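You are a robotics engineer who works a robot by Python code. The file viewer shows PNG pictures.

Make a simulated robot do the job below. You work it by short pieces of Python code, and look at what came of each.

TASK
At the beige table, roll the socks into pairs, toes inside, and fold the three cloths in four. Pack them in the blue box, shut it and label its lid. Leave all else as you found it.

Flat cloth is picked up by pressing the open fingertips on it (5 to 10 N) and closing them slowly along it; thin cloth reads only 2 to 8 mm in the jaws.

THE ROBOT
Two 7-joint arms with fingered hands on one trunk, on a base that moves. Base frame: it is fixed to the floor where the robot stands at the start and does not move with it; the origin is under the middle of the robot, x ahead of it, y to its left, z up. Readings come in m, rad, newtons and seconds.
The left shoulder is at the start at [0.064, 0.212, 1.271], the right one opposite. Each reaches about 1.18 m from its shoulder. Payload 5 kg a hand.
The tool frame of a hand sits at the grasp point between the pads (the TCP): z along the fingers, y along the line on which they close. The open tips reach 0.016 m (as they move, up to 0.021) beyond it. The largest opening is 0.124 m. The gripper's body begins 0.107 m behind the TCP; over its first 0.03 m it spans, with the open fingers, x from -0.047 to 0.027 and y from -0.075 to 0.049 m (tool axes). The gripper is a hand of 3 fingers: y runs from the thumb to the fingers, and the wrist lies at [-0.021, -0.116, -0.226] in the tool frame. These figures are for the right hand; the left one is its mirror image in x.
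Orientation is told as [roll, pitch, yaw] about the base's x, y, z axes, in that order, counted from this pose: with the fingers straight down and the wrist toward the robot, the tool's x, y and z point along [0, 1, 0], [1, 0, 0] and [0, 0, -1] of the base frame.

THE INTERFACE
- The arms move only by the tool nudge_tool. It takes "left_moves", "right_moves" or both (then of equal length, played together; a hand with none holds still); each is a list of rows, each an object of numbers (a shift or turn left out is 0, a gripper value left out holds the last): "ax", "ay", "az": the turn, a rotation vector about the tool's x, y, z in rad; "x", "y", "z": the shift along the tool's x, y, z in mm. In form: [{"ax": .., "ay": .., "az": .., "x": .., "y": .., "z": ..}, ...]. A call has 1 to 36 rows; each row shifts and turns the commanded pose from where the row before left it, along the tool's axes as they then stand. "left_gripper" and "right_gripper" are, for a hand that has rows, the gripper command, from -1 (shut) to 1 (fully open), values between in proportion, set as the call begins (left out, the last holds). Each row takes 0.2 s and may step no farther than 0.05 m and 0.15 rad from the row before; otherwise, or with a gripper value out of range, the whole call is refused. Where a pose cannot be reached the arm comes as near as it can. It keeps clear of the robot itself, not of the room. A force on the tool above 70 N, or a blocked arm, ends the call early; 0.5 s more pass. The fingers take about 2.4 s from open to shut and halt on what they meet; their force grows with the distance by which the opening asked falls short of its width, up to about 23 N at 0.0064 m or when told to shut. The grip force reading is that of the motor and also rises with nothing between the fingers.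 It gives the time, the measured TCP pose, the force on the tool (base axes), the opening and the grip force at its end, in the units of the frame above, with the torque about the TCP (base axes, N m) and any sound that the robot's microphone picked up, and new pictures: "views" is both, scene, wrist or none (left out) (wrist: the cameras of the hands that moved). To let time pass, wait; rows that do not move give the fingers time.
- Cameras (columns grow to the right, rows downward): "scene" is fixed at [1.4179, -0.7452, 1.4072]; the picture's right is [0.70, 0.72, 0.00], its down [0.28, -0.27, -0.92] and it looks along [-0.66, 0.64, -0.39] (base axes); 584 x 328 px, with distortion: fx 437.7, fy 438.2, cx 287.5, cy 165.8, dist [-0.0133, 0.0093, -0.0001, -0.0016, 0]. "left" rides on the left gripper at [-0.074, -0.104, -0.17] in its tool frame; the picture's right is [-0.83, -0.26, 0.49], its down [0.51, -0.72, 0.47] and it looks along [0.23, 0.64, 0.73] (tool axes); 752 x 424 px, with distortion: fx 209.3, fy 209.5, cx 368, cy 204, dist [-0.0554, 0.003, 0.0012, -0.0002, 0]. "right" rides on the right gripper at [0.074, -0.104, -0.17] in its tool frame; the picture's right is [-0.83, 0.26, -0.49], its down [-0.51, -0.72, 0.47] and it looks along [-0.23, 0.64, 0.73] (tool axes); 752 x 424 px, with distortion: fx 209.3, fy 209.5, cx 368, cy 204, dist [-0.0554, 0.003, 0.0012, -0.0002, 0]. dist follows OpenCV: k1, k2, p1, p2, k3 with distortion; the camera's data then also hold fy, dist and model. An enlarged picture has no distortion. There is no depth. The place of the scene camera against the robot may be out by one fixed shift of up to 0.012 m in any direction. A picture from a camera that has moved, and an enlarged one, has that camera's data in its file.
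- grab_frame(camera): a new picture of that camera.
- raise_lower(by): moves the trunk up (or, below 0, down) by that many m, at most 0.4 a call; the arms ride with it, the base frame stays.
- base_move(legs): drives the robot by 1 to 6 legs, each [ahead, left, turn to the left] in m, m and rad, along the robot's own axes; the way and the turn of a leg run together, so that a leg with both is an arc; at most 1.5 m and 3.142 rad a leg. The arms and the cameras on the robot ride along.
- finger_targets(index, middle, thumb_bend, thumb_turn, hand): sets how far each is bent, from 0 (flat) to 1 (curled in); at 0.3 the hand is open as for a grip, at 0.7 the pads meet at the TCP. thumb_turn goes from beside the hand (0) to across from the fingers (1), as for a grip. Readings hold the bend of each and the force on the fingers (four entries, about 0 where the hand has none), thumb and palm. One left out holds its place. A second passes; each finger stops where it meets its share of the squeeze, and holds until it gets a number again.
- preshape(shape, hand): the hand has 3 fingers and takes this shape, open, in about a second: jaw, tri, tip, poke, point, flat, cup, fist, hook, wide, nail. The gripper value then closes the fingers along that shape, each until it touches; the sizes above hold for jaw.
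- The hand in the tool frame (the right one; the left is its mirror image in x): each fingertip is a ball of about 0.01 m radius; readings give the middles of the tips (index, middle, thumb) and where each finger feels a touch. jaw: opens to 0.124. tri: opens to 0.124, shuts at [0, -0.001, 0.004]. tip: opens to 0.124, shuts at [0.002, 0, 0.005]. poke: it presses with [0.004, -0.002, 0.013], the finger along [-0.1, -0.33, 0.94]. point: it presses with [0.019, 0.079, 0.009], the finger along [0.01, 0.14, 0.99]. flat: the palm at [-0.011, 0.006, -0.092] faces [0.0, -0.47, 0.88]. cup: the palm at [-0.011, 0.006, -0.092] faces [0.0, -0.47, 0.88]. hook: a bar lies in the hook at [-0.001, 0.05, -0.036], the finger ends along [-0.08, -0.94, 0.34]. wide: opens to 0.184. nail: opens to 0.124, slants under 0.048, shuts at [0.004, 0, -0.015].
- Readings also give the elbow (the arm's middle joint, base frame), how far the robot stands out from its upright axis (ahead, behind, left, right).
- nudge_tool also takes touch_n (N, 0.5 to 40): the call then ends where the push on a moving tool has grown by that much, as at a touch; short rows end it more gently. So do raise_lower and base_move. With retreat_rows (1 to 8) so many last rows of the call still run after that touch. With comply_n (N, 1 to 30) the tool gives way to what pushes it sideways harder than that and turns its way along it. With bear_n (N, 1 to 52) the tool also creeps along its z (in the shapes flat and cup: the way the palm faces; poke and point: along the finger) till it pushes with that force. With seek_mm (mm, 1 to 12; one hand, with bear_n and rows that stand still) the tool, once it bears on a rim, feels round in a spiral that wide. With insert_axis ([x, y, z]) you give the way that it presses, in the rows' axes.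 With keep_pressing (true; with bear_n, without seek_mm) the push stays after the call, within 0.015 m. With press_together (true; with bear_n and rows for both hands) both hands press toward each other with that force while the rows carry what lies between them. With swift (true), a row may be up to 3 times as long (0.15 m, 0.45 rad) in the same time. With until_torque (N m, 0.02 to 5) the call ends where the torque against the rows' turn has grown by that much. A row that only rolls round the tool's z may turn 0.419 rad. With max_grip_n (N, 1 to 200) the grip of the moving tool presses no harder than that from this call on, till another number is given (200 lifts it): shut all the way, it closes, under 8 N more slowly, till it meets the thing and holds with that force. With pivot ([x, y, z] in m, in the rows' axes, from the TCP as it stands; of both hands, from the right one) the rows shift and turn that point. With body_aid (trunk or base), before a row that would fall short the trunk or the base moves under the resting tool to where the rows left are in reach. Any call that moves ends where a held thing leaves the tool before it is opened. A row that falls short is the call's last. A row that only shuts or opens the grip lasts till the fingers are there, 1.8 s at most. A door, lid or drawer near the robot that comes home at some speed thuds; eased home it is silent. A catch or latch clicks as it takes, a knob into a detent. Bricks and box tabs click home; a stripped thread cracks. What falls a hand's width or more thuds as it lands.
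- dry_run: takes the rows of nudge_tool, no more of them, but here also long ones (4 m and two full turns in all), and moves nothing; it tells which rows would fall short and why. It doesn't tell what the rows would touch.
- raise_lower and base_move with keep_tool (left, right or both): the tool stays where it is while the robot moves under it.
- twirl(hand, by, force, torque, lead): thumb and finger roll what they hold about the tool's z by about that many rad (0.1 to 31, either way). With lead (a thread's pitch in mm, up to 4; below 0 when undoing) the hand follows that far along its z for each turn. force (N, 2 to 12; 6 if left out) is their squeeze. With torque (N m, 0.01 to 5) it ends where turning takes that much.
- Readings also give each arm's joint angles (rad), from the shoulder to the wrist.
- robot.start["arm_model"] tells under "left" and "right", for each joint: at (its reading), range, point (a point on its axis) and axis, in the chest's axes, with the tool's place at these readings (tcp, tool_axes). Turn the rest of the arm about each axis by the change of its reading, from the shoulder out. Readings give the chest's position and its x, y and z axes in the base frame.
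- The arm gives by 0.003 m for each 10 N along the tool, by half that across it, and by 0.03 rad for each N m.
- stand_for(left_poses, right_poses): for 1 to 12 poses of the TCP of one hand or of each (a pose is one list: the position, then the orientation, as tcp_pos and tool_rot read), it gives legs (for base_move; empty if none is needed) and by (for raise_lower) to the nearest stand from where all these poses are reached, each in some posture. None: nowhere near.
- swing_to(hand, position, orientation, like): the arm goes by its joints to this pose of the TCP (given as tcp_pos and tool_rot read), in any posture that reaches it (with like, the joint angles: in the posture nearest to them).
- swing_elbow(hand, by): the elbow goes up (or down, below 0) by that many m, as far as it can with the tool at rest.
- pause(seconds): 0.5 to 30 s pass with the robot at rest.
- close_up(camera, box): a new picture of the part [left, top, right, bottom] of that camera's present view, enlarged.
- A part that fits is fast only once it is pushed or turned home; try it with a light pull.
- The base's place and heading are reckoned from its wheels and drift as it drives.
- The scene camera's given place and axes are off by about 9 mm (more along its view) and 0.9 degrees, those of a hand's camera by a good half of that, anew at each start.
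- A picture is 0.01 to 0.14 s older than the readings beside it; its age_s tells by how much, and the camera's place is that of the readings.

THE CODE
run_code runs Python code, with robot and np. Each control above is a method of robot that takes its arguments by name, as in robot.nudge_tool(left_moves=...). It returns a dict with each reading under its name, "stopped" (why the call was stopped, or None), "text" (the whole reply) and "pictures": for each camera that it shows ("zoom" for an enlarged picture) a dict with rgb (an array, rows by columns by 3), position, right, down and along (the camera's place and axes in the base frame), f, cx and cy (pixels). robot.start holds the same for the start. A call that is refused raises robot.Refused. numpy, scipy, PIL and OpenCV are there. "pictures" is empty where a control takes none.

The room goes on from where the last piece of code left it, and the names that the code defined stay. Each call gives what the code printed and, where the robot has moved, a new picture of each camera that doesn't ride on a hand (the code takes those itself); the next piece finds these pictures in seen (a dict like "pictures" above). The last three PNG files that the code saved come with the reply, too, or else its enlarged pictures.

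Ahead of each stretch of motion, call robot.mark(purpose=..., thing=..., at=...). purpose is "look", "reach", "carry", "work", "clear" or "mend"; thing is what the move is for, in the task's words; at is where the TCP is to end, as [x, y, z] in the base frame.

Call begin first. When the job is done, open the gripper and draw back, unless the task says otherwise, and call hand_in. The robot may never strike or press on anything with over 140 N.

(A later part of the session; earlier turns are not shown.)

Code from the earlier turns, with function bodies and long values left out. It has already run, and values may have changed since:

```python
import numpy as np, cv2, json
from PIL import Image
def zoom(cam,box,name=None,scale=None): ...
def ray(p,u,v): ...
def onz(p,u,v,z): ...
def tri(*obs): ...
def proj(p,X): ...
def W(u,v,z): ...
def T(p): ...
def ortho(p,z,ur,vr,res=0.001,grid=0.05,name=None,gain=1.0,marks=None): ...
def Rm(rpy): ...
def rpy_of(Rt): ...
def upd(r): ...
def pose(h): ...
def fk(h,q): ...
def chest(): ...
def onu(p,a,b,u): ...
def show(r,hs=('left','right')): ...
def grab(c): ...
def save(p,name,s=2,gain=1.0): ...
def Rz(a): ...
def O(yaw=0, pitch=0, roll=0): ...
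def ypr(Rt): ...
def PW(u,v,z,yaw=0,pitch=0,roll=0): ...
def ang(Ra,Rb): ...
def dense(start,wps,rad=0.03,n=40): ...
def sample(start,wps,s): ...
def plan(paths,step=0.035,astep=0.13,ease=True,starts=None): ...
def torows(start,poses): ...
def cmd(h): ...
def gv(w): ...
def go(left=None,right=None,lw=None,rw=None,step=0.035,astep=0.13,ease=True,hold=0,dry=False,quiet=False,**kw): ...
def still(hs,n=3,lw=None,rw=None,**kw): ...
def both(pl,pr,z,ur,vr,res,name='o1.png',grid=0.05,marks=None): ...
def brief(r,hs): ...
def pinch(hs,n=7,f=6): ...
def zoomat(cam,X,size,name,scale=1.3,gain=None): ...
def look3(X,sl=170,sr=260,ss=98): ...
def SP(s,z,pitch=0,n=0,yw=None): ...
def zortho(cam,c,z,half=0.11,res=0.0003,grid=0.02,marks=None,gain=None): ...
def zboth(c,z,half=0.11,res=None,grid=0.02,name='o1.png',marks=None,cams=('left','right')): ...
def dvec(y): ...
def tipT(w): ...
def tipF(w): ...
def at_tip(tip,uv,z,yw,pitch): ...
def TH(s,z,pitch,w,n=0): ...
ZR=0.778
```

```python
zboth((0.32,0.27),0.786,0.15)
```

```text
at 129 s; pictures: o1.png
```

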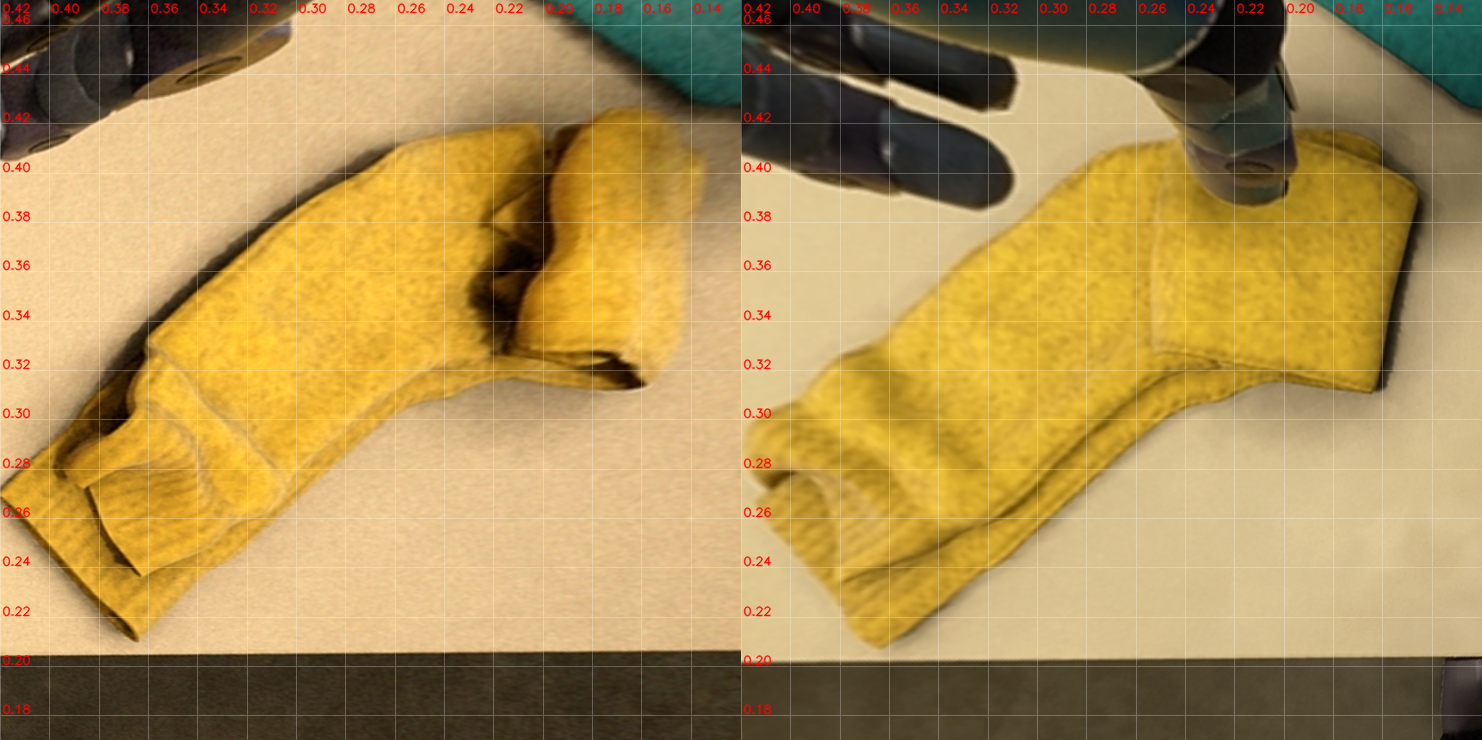

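```python
A=np.array([0.240,0.391]); yaw=132
robot.mark(purpose='work',thing='yellow socks',at=list(SP(-0.042,0.797)[0]))
pth=[PW(0.31,0.31,0.865,120,-4),SP(-0.043,0.83,0),SP(-0.043,0.798,0)]
go(right=pth,dry=True)
r=go(right=pth,rw=0.042,step=[0.035,0.025,0.012],quiet=True)
r=pinch(['right'],6,7)
r=go(right=[PW(0.280,0.345,0.835,128,-8),PW(0.318,0.295,0.88,112,-22)],step=0.016)
look3(W(0.32,0.28,0.84),220,330,90);
```

```text
9 rows: every row is in reach
right fingertips at the last pose, as now bent (base frame): [[-0.201, 0.399, 0.793], [-0.205, 0.423, 0.794], [-0.143, 0.42, 0.795]]
t=132.7 stopped=None
 right: [0.2676 0.3594 0.7976] ypr=[132.2   0.1   0.3] F=[0.3 1.5 7.9] w=0.0418 gf=0.1 ff=[0.1, 0.0, 0.0, 0.1, 0.1, 0.0] elb=[ 0.21 -0.13  1.05] q=[ 0.88  0.36 -1.36  1.72  1.39 -1.25 -1.12] 
t=134.6 stopped=None
 right: [0.268  0.3598 0.7979] ypr=[132.2  -0.1   0.3] F=[-0.3  2.1  4.7] w=0.0059 gf=0.0 ff=[0.0, 0.1, 0.0, 0.1, 0.0, 0.0] elb=[ 0.21 -0.13  1.05] q=[ 0.88  0.36 -1.36  1.72  1.39 -1.25 -1.12] 
t=137.3 stopped=None
 right: [0.3183 0.2944 0.8774] ypr=[112.  -22.2  -0.1] F=[ 0.3  1.2 -0.2] w=0.0 gf=23.2 ff=[0.0, 0.0, 0.1, 0.0, 0.0, 0.0] elb=[ 0.15 -0.23  1.05] q=[ 0.74  0.59 -1.06  1.8   1.74 -1.08 -1.2 ] 
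  err right [ 0.3 -0.6 -2.6] 0.3
at 137 s; pictures: scene, z1.png, z2.png, z3.png
```

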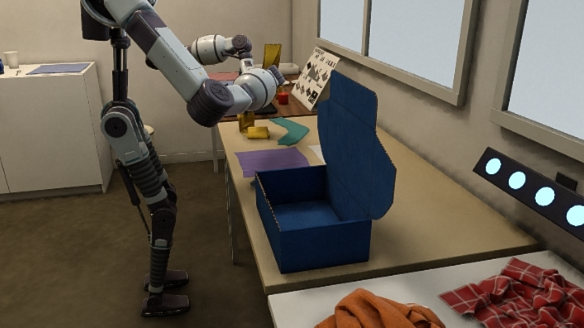

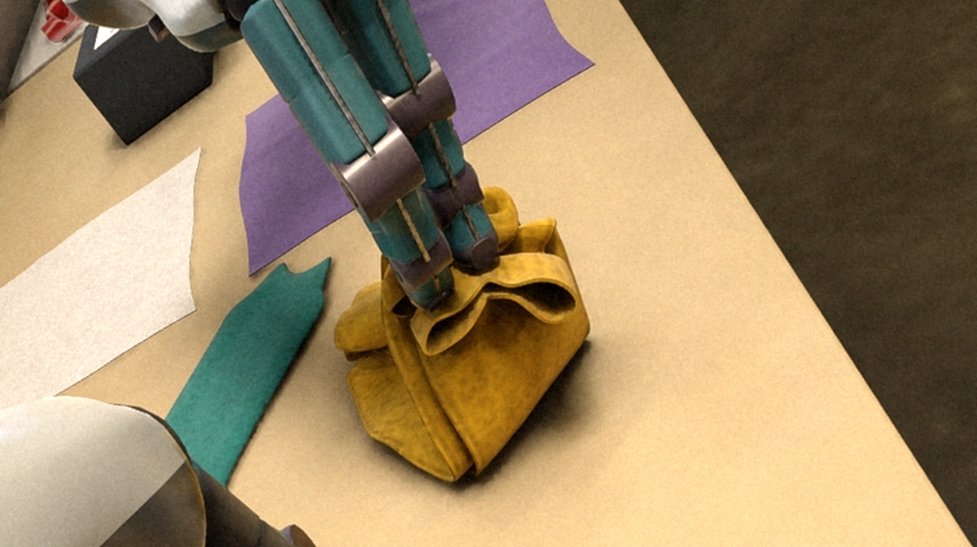

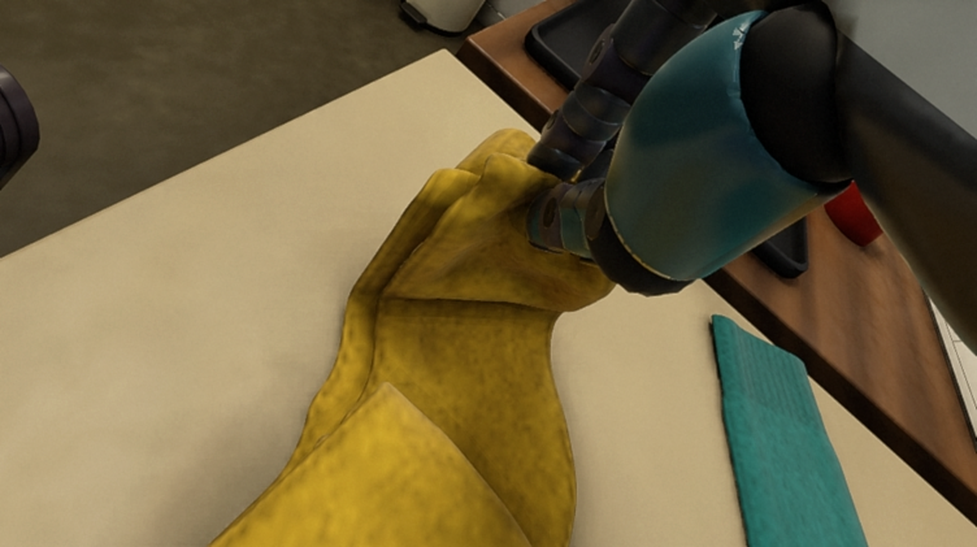

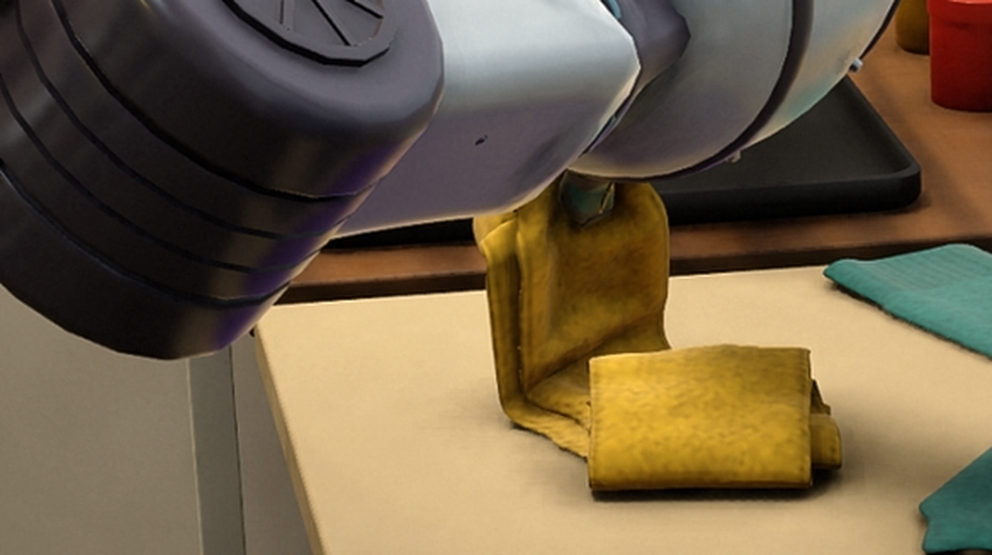

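```python
r=go(right=[PW(0.343,0.255,0.915,98,-28),PW(0.355,0.205,0.915,88,-34),PW(0.355,0.155,0.885,84,-40),PW(0.352,0.122,0.845,84,-44)],step=0.016)
look3(W(0.35,0.18,0.82),170,330,90);
```

```text
t=140.6 stopped=None
 right: [0.3514 0.1214 0.8457] ypr=[ 84.1 -44.2   0. ] F=[0.8 0.8 0.7] w=0.0 gf=22.9 ff=[0.1, 0.0, 0.0, 0.1, 0.0, 0.1] elb=[-0.03 -0.32  1.03] q=[ 0.25  0.79 -0.59  1.72  2.24 -0.92 -1.68] 
  err right [-0.6 -0.6  0.7] 0.2
at 141 s; pictures: scene, z1.png, z2.png, z3.png
```

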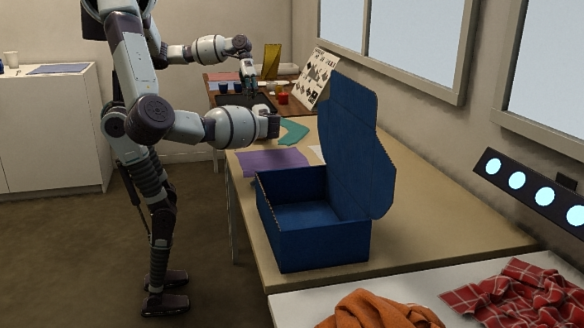

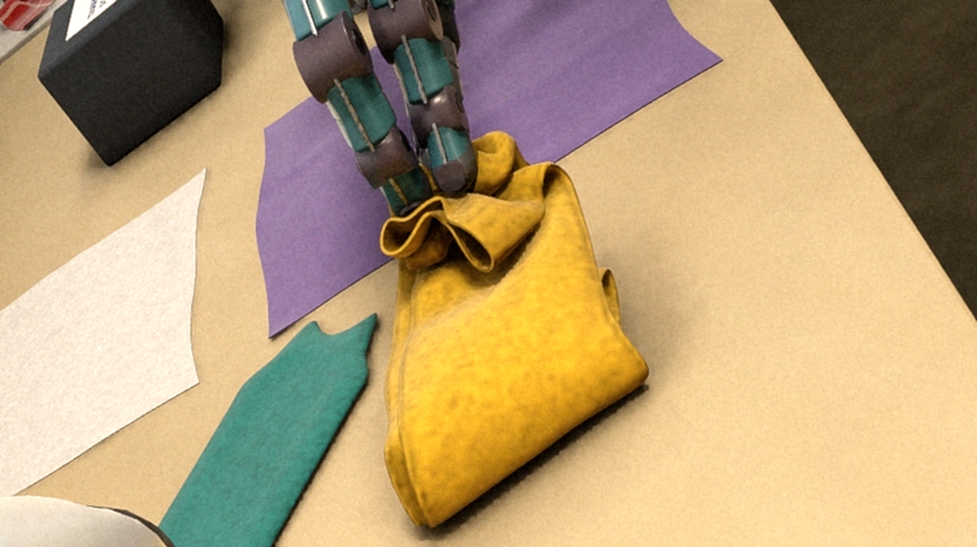

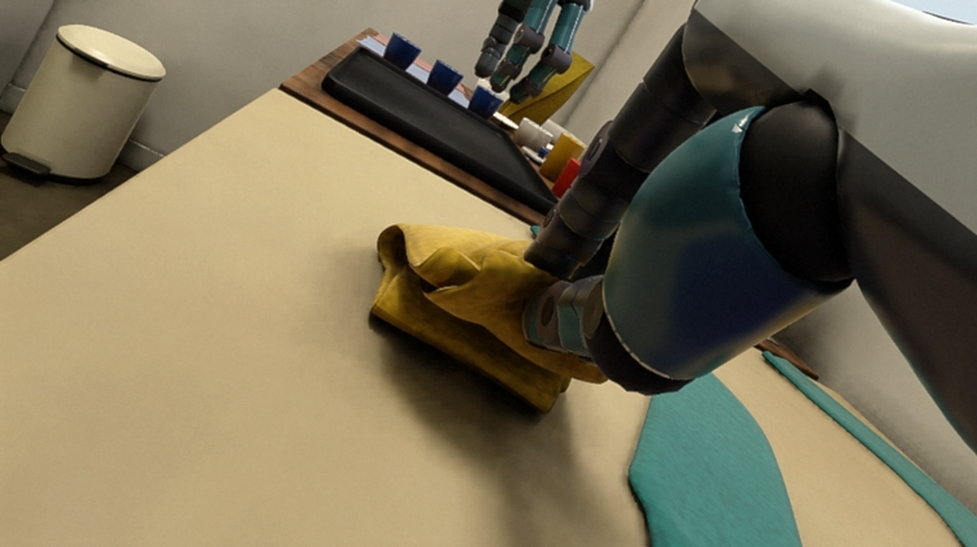

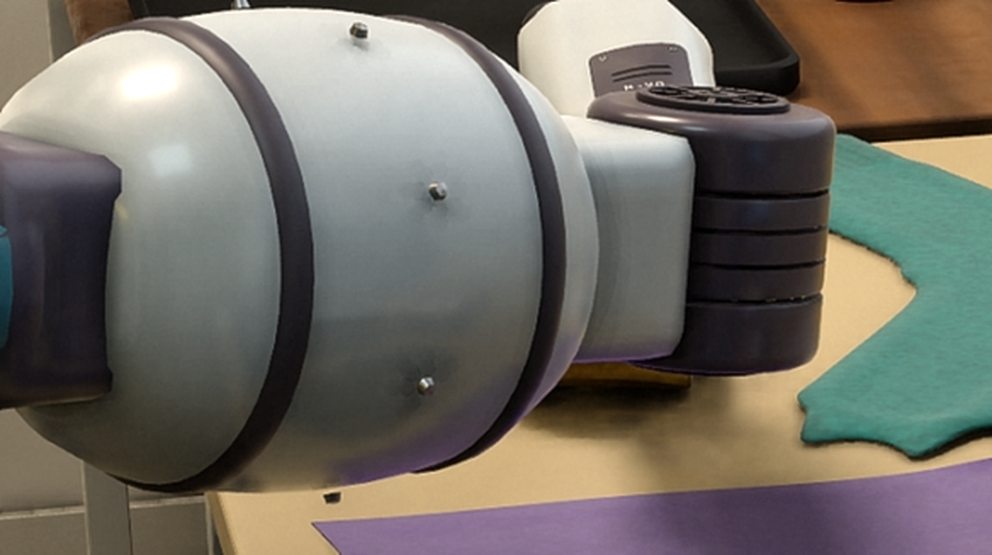

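```python
A=np.array([0.352,0.122]); yaw=84
r=go(right=[SP(-0.012,0.826,-45),SP(-0.012,0.812,-45)],step=0.01,quiet=True)
r=go(right=[SP(-0.02,0.818,-43),SP(-0.05,0.818,-35),SP(-0.06,0.845,-22),SP(0.03,0.885,0)],rw=0.03,step=[0.004,0.01,0.02,0.03],ease=False)
look3(W(0.35,0.16,0.80),150,280,75);
```

```text
t=145.6 stopped=None
 right: [0.3547 0.1509 0.8848] ypr=[83.9 -0.1  0.2] F=[-0.1  0.6 -0.2] w=0.0318 gf=0.1 ff=[0.0, 0.0, 0.0, 0.1, 0.0, 0.0] elb=[ 0.1  -0.32  1.1 ] q=[ 0.72  0.83 -1.    2.03  1.25 -1.06 -0.53] 
  err right [-0.4 -0.9 -0.2] 0.2
at 146 s; pictures: scene, z1.png, z2.png, z3.png
```

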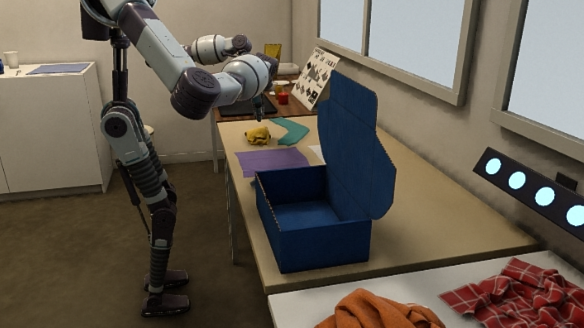

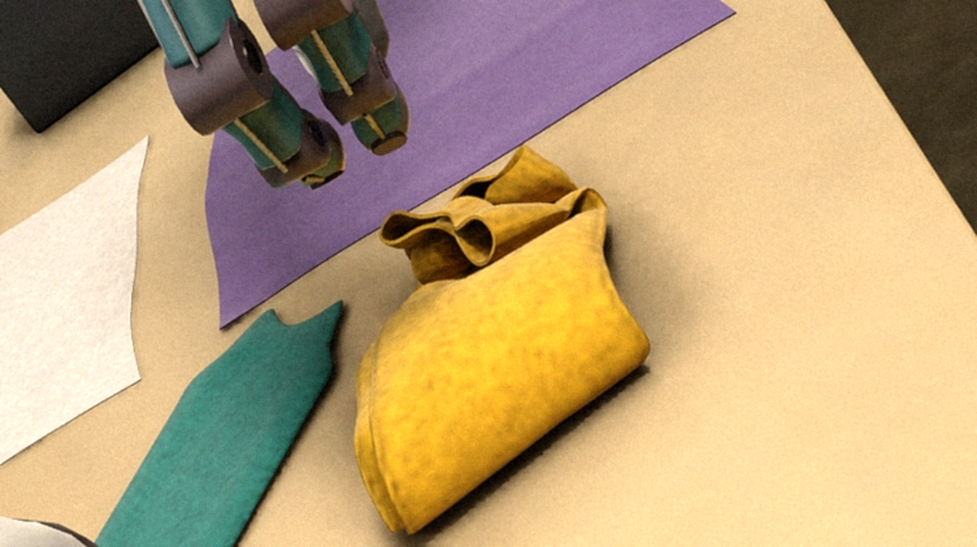

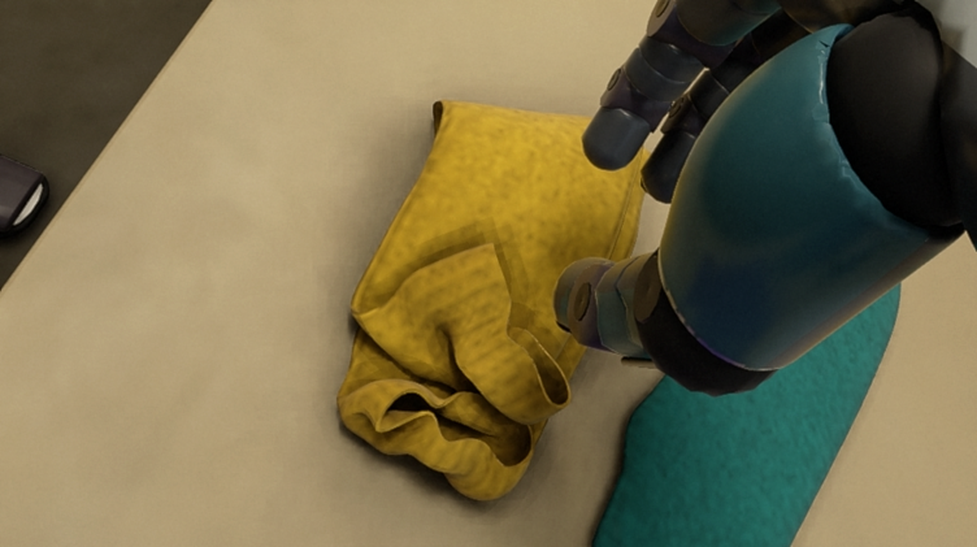

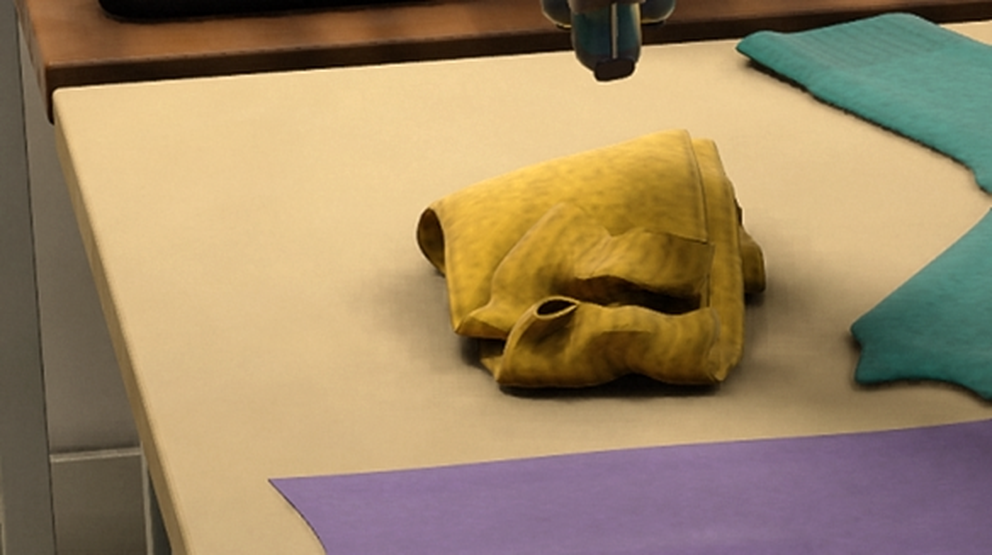

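```python
zl,zr,zs=look3(W(0.35,0.16,0.80),150,280,75)
def t2(a,b): 
    x,e=tri((zl,a[0]/1.3,a[1]/1.3),(zr,b[0]/1.3,b[1]/1.3)); return T(x),e
print('outer cuff far corner',t2((380,235),(565,400)))
print('outer cuff near corner',t2((487,268),(493,245)))
print('near fold',t2((648,350),(435,103)))
print('inner cuff near top',t2((525,147),(378,428)))
print('near side kink',t2((603,200),(354,315)))
zboth((0.35,0.16),0.80,0.11)
```

```text
outer cuff far corner (array([0.3831, 0.1152, 0.8162]), [0.0021, 0.0021])
outer cuff near corner (array([0.3448, 0.1626, 0.8083]), [0.003, 0.003])
near fold (array([0.3039, 0.2231, 0.7881]), [0.0009, 0.0009])
inner cuff near top (array([0.3235, 0.0923, 0.8053]), [0.0005, 0.0005])
near side kink (array([0.3041, 0.1268, 0.7891]), [0.0004, 0.0004])
at 146 s; pictures: z2.png, z3.png, o1.png
```

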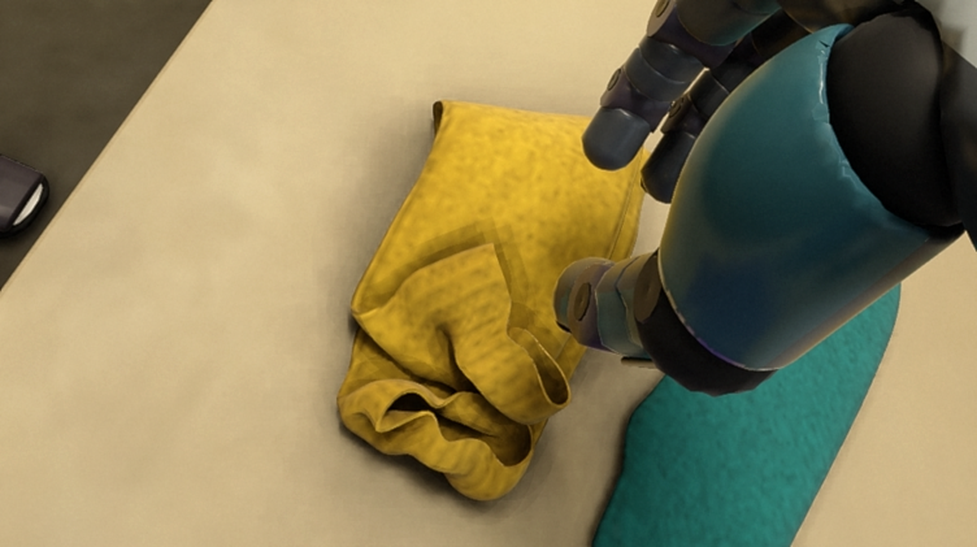

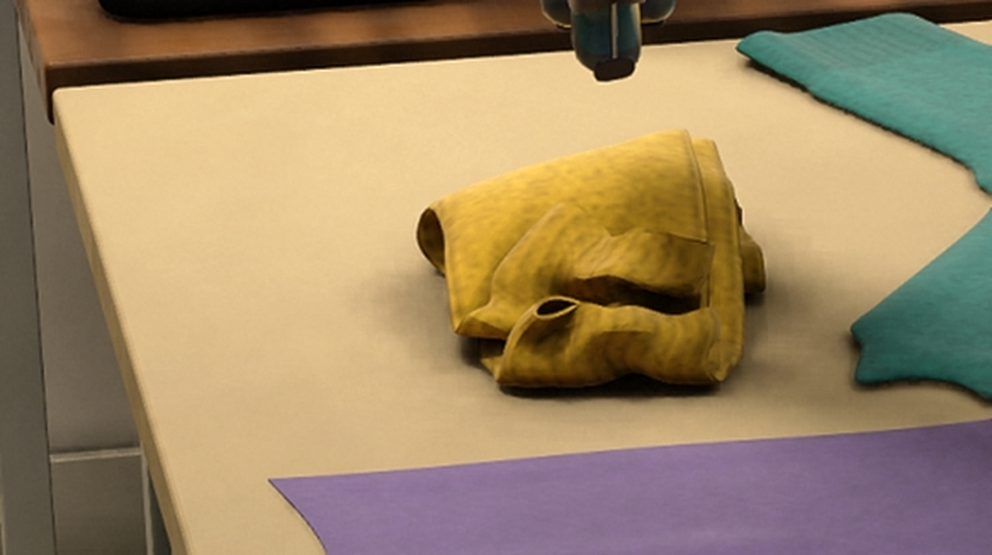

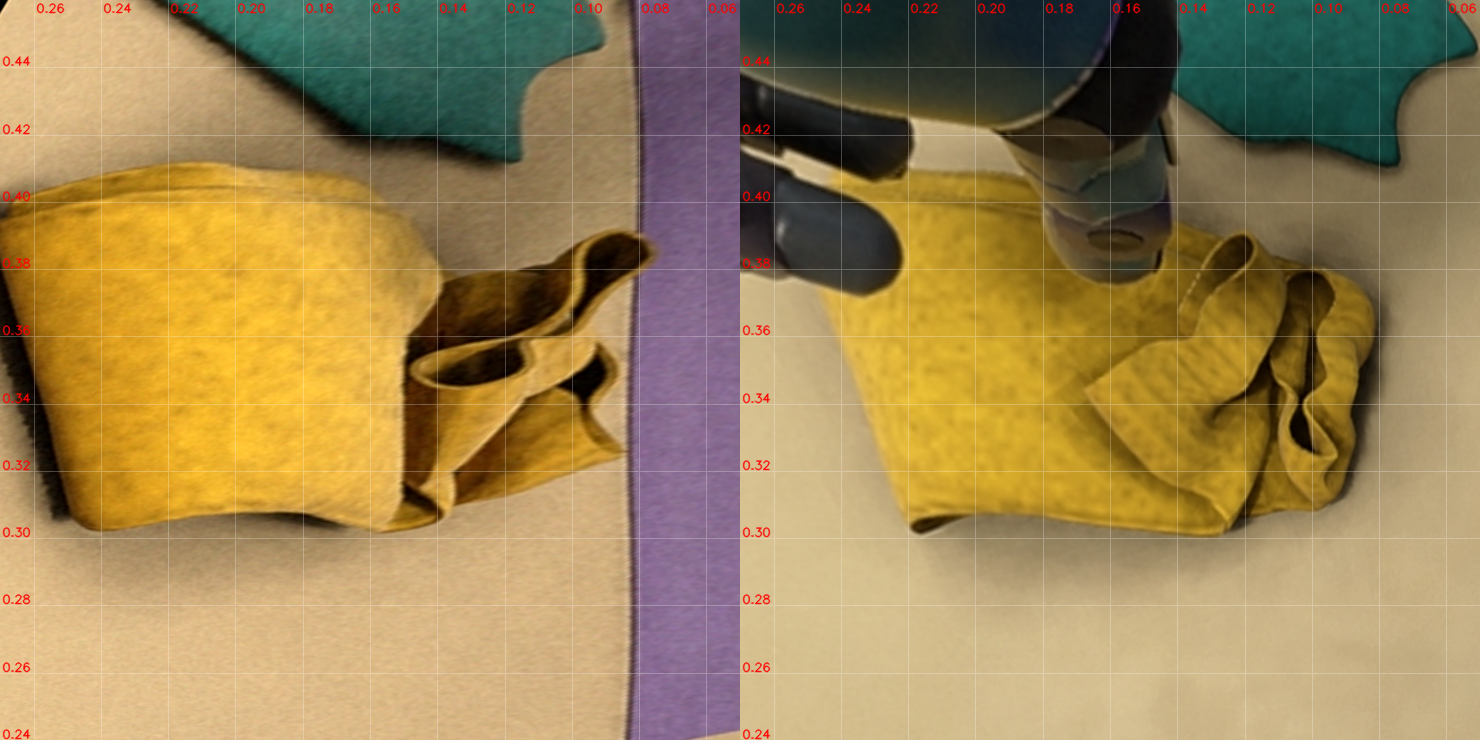

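```python
def FI(s,z,pitch,w,n=0):
    d=dvec(yaw); nn=np.array([d[1],-d[0]]); return at_tip(tipF(w),A+s*d+n*nn,z,yaw,pitch)
A=np.array([0.355,0.212]); yaw=84
r=go(right=[FI(0,0.845,-6,0.008),FI(0,0.808,-6,0.008)],rw=0.008,step=[0.025,0.012],quiet=True)
r=go(right=[FI(0.002,0.808,-7,0.118)],rw=0.118,step=0.0052,ease=False,hold=1)
look3(W(0.35,0.15,0.80),150,300,75);
```

```text
t=150.4 stopped=None
 right: [0.3485 0.1464 0.8087] ypr=[83.9 -5.7  0. ] F=[ 0.8  4.2 13.8] w=0.1084 gf=0.1 ff=[0.0, 0.0, 0.1, 0.0, 0.0, 0.0] elb=[ 0.07 -0.33  1.08] q=[ 0.61  0.84 -1.02  1.92  1.32 -0.87 -0.74] 
  err right [0.6 1.3 4.2] 1.3
at 153 s; pictures: scene, z1.png, z2.png, z3.png
```

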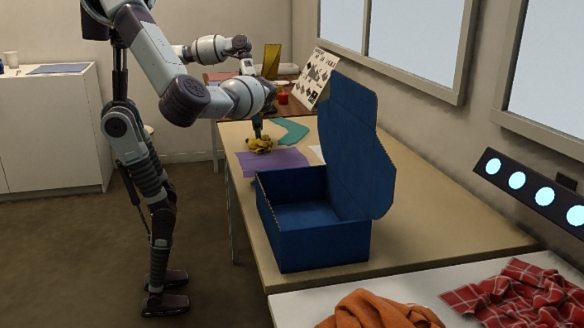

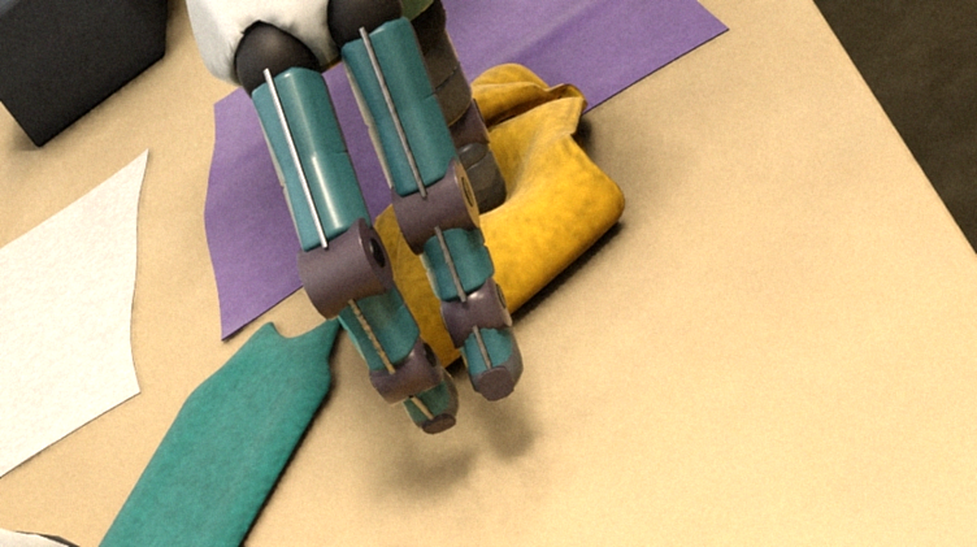

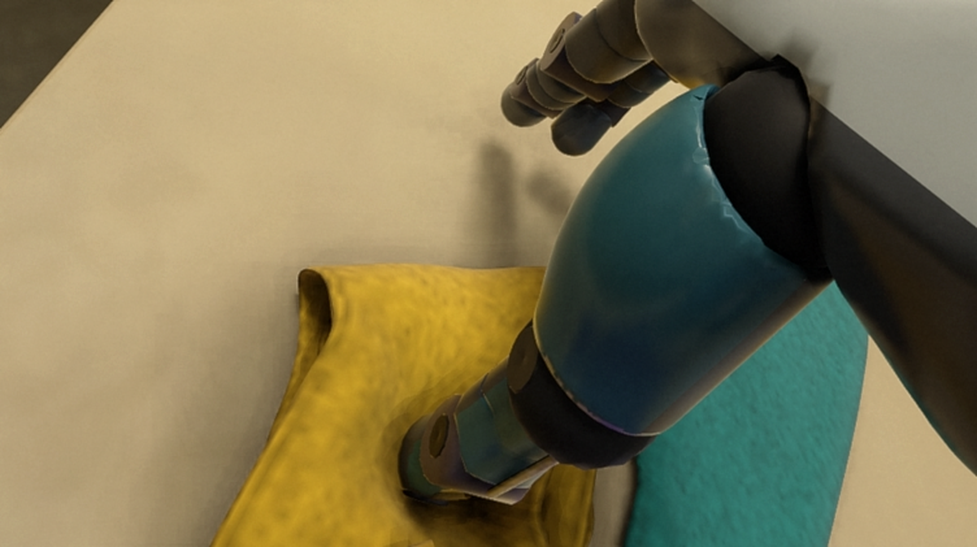

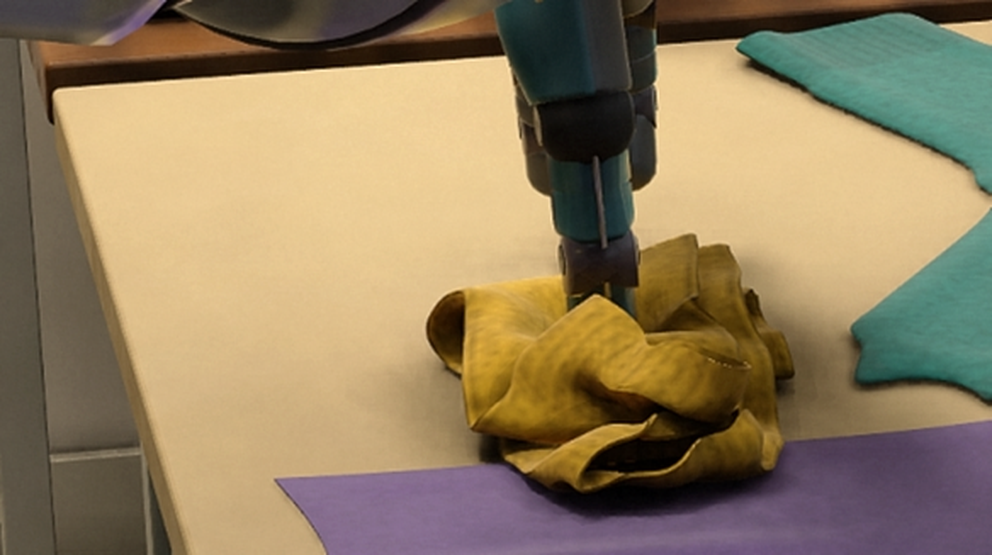

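```python
robot.mark(purpose='mend',thing='yellow socks',at=list(W(0.335,0.29,0.81)))
p,Rr=pose('right')
r=go(right=[(p+W(-0.002,0.02,0.001),Rr),(p+W(-0.015,0.14,0.001),Rr),(p+W(-0.015,0.14,0.06),Rr)],step=0.02)
look3(W(0.33,0.2,0.80),170,400,90);
```

```text
t=156.3 stopped=None
 right: [0.3328 0.2839 0.8676] ypr=[84.  -6.8 -0.1] F=[0.2 1.  0.3] w=0.1154 gf=0.1 ff=[0.0, 0.1, 0.0, 0.1, 0.1, 0.0] elb=[ 0.12 -0.24  1.04] q=[ 0.68  0.62 -1.05  2.01  1.08 -1.   -0.42] 
  err right [-0.8 -2.5 -1.1] 1.1
at 156 s; pictures: scene, z1.png, z2.png, z3.png
```

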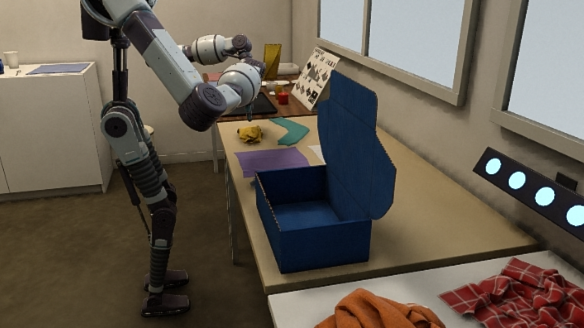

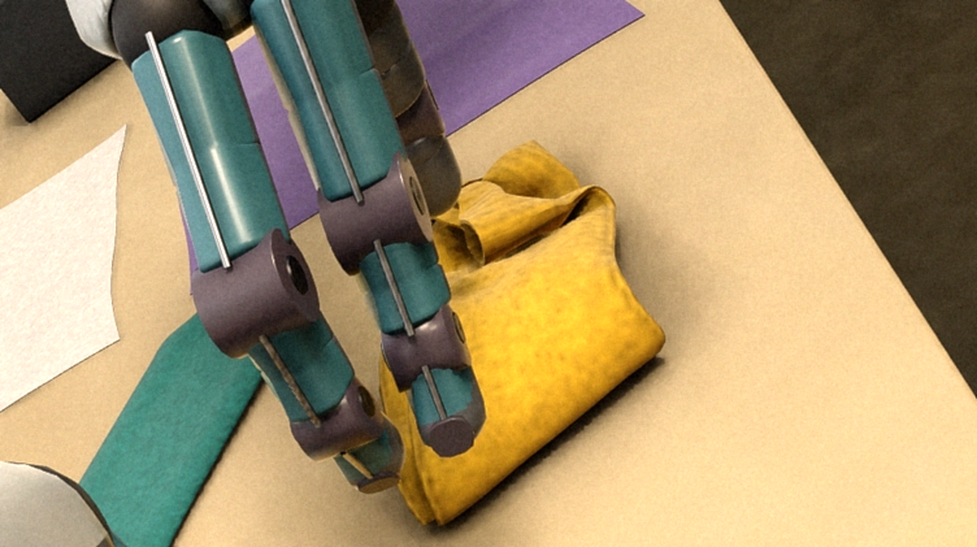

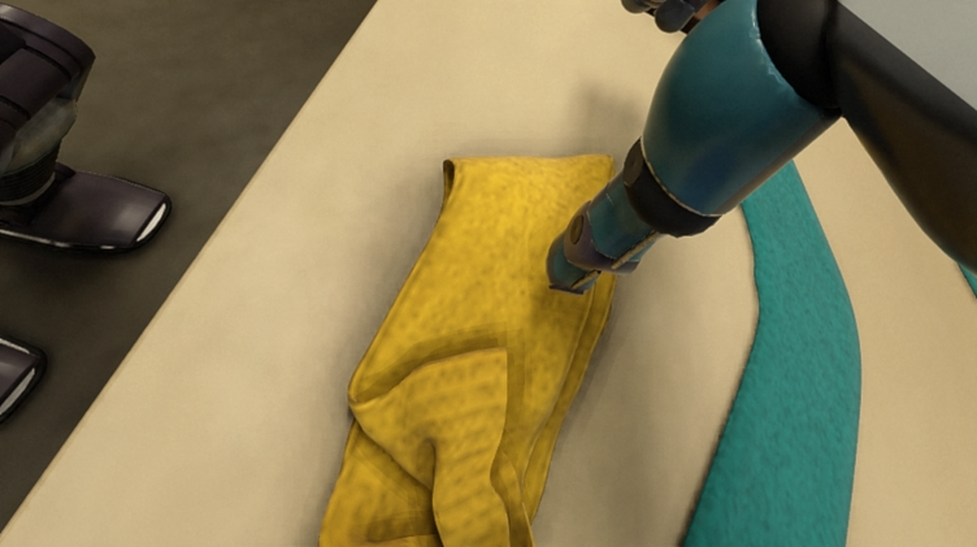

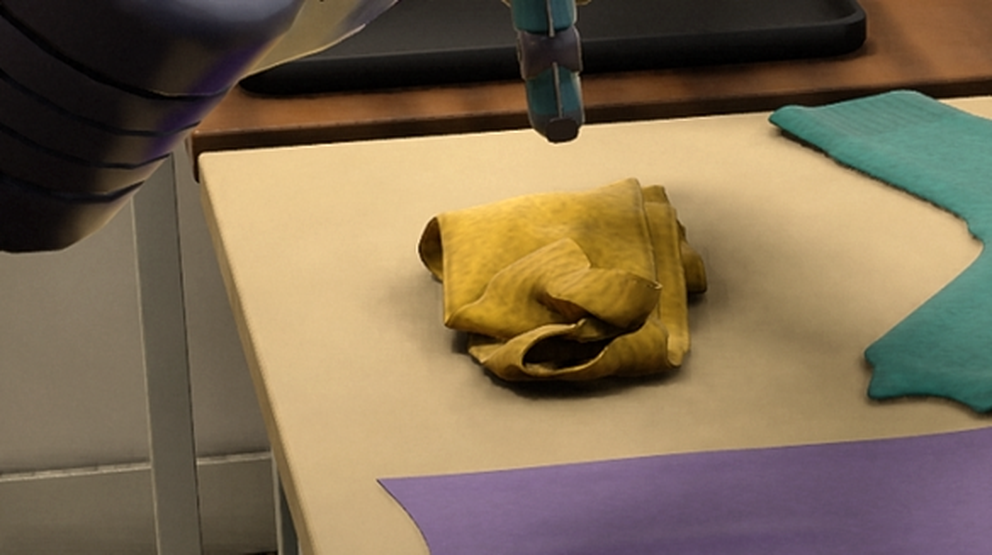

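```python
lp=[PW(0.55,0.46,0.93,-60),PW(0.76,0.385,0.90,-45),PW(0.815,0.378,0.80,-45)]
rp=[PW(0.50,0.18,0.93,70),PW(0.73,0.10,0.90,58),PW(0.775,0.097,0.80,58)]
go(left=lp,right=rp,dry=True);
print(robot.stand_for(left_poses=[[*lp[-1][0],*rpy_of(lp[-1][1])]],right_poses=[[*rp[-1][0],*rpy_of(rp[-1][1])]])['text'])
```

```text
18 rows: left hand would fall short: row 18 (row 18: the arm is stretched; short by 0.011 m and 0.0 rad; the last pose is in reach with the trunk moved by -0.1 m; with body_aid the robot looks for a place from which the rows are in reach)
left fingertips at the last pose, as now bent (base frame): [[0.125, 0.894, 0.793], [0.119, 0.917, 0.793], [0.053, 0.884, 0.794]]
right fingertips at the last pose, as now bent (base frame): [[0.27, 0.773, 0.793], [0.292, 0.786, 0.793], [0.342, 0.655, 0.795]]
legs: [[0.075, 0.0, 0.0]]
by: -0.2
at 156 s; pictures: scene
```

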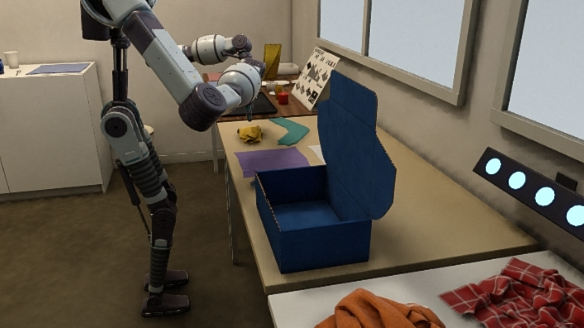

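```python
robot.mark(purpose='reach',thing='teal sock',at=list(W(0.815,0.378,0.80)))
r=go(left=[PW(0.52,0.47,0.94,-62),PW(0.77,0.378,0.945,-45)],right=[PW(0.48,0.21,0.935,72),PW(0.745,0.10,0.945,58)],lw=0.03,rw=0.03,step=0.042)
r=upd(robot.raise_lower(by=-0.07)); brief(r,['left','right']); print(r['chest position'])
L6=grab('left');R6=grab('right')
a=ortho(L6,0.788,(0.38,0.95),(-0.02,0.55),0.00076,0.05,None,1.2);b_=ortho(R6,0.782,(0.38,0.95),(-0.02,0.55),0.00076,0.05,None)
Image.fromarray(np.hstack([a,b_])).save('o1.png'); save(R6,'r.png')
```

```text
t=159.4 stopped=None
 left: [0.7695 0.3765 0.9439] ypr=[-45.3   0.3  -0.5] F=[ 0.7 -0.8 -0.3] w=0.0296 gf=0.0 ff=[0.0, 0.0, 0.1, 0.1, 0.0, 0.0] elb=[0.27 0.55 1.12] q=[ 1.03  0.28 -0.48  0.98  0.91 -1.23 -0.6 ]
 right: [0.7451 0.1005 0.943 ] ypr=[58.3  0.   0.6] F=[-0.2 -0.  -0.1] w=0.0314 gf=0.0 ff=[0.0, 0.0, 0.0, 0.0, 0.0, 0.0] elb=[ 0.28 -0.15  1.16] q=[ 1.13  0.41 -0.86  1.01  1.31 -1.13 -0.7 ] 
  err left [-0.5 -1.5 -1.1] 0.7
  err right [ 0.1  0.5 -2. ] 0.6
t=160.8 stopped=None
 left: [0.7705 0.3771 0.8778] ypr=[-45.2  -0.2   0. ] F=[ 0.9 -0.7 -0.7] w=0.0296 gf=0.0 ff=[0.1, 0.1, 0.1, 0.0, 0.1, 0.0] elb=[0.28 0.57 1.  ] q=[ 1.14  0.31 -0.41  1.22  0.85 -1.31 -0.52]
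 right: [0.7457 0.1    0.8758] ypr=[58.2  0.  -0.2] F=[ 0.2  0.3 -0.1] w=0.0314 gf=0.1 ff=[0.1, 0.1, 0.0, 0.0, 0.0, 0.0] elb=[ 0.29 -0.15  1.02] q=[ 1.18  0.39 -0.59  1.24  1.07 -1.29 -0.64] 
[-0.2316, 0.0412, 1.312]
at 161 s; pictures: scene, o1.png, r.png
```

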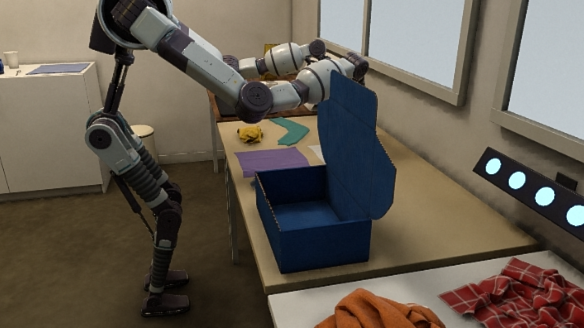

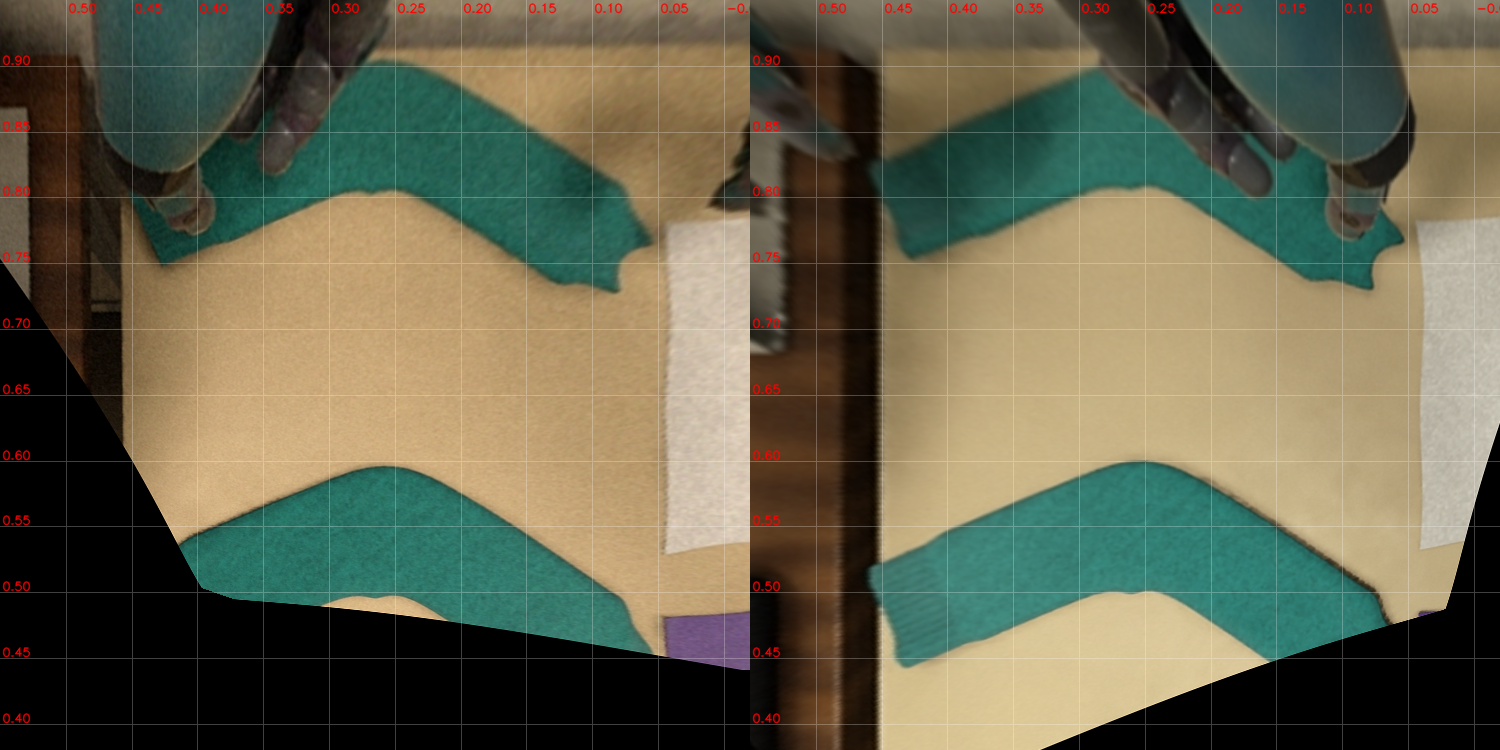

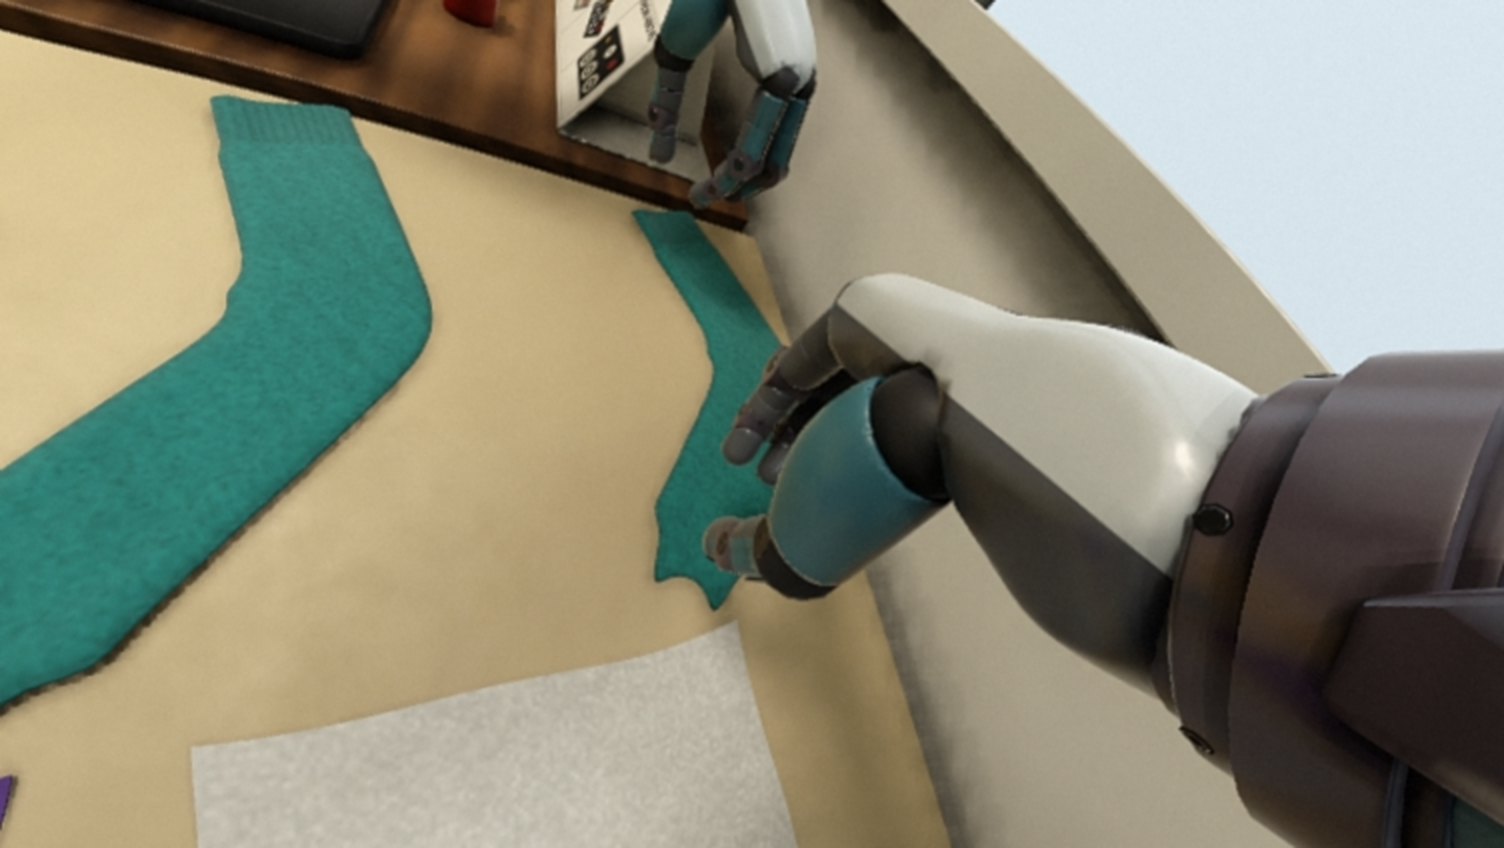

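```python
r=go(left=[PW(0.808,0.386,0.83,-50),PW(0.810,0.386,0.803,-50)],right=[PW(0.772,0.103,0.825,57),PW(0.774,0.104,0.797,57)],step=[0.025,0.011])
robot.mark(purpose='carry',thing='teal sock',at=list(W(0.505,0.37,0.81)))
still(['left','right'],2,bear_n=6)
r=still(['left','right'],5,lw=0.003,rw=0.003,bear_n=6)
r=go(left=[PW(0.808,0.378,0.835,-50)],right=[PW(0.778,0.112,0.83,57)],step=0.012)
zoomat('left',W(0.8,0.3,0.82),330,'z1.png');zoomat('right',W(0.8,0.18,0.82),330,'z2.png');
```

```text
t=162.8 stopped=None
 left: [0.8089 0.3856 0.8012] ypr=[-50.1   0.1  -0.1] F=[-0.2 -0.6  3.8] w=0.0303 gf=0.1 ff=[0.0, 0.1, 0.0, 0.0, 0.1, 0.0] elb=[0.31 0.54 1.02] q=[ 1.22  0.24 -0.42  0.88  0.92 -1.18 -0.8 ]
 right: [0.7731 0.1044 0.7946] ypr=[56.9 -0.1  0.3] F=[ 0.2 -0.3  1.2] w=0.0314 gf=0.2 ff=[0.0, 0.0, 0.0, 0.1, 0.0, 0.0] elb=[ 0.3  -0.12  1.01] q=[ 1.19  0.31 -0.59  1.01  1.06 -1.16 -0.77] 
  err left [-1.1 -0.4 -1.8] 0.2
  err right [-0.9  0.4 -2.4] 0.3
t=163.5 stopped=None
 left: [0.8088 0.3856 0.8015] ypr=[-50.   0.   0.] F=[0.4 0.9 6.2] w=0.0292 gf=0.0 ff=[0.0, 0.0, 0.0, 0.1, 0.1, 0.0] elb=[0.31 0.54 1.02] q=[ 1.22  0.24 -0.42  0.88  0.92 -1.18 -0.8 ]
 right: [0.773  0.1048 0.7945] ypr=[56.9 -0.4  0.2] F=[ 0.9 -0.   4.8] w=0.0303 gf=0.1 ff=[0.1, 0.1, 0.0, 0.0, 0.0, 0.0] elb=[ 0.3  -0.12  1.01] q=[ 1.18  0.31 -0.59  1.01  1.06 -1.16 -0.77] 
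t=165.0 stopped=None
 left: [0.8091 0.3841 0.8008] ypr=[-50.1   0.   -0.1] F=[ 0.6 -2.2  3.9] w=0.0044 gf=12.7 ff=[0.0, 0.0, 0.1, 0.1, 0.0, 0.0] elb=[0.31 0.53 1.02] q=[ 1.22  0.24 -0.42  0.88  0.92 -1.18 -0.8 ]
 right: [0.7734 0.1046 0.7933] ypr=[56.9 -0.3  0.3] F=[0.  1.2 3.5] w=0.0019 gf=6.1 ff=[0.0, 0.0, 0.1, 0.0, 0.0, 0.1] elb=[ 0.3  -0.12  1.01] q=[ 1.19  0.31 -0.59  1.    1.06 -1.16 -0.77] 
t=166.5 stopped=stopped in row 4 (right hand): the held thing left the tool; the commanded pose is now the measured one
 left: [0.8092 0.3829 0.8161] ypr=[-50.    0.3  -0.1] F=[ 0.6 -0.2  0.1] w=0.0007 gf=1.5 ff=[0.0, 0.0, 0.1, 0.0, 0.0, 0.0] elb=[0.31 0.54 1.02] q=[ 1.22  0.25 -0.42  0.92  0.91 -1.21 -0.77]
 right: [0.7767 0.1082 0.8107] ypr=[56.9 -0.1  0.3] F=[ 0.1 -0.2  0.2] w=0.0044 gf=0.1 ff=[0.0, 0.0, 0.1, 0.0, 0.0, 0.0] elb=[ 0.3  -0.12  1.02] q=[ 1.2   0.31 -0.59  1.03  1.06 -1.18 -0.74] 
  err left [  1.2   4.9 -18.9] 0.3
  err right [ -1.3  -3.8 -19.3] 0.3
at 167 s; pictures: scene, z1.png, z2.png
```

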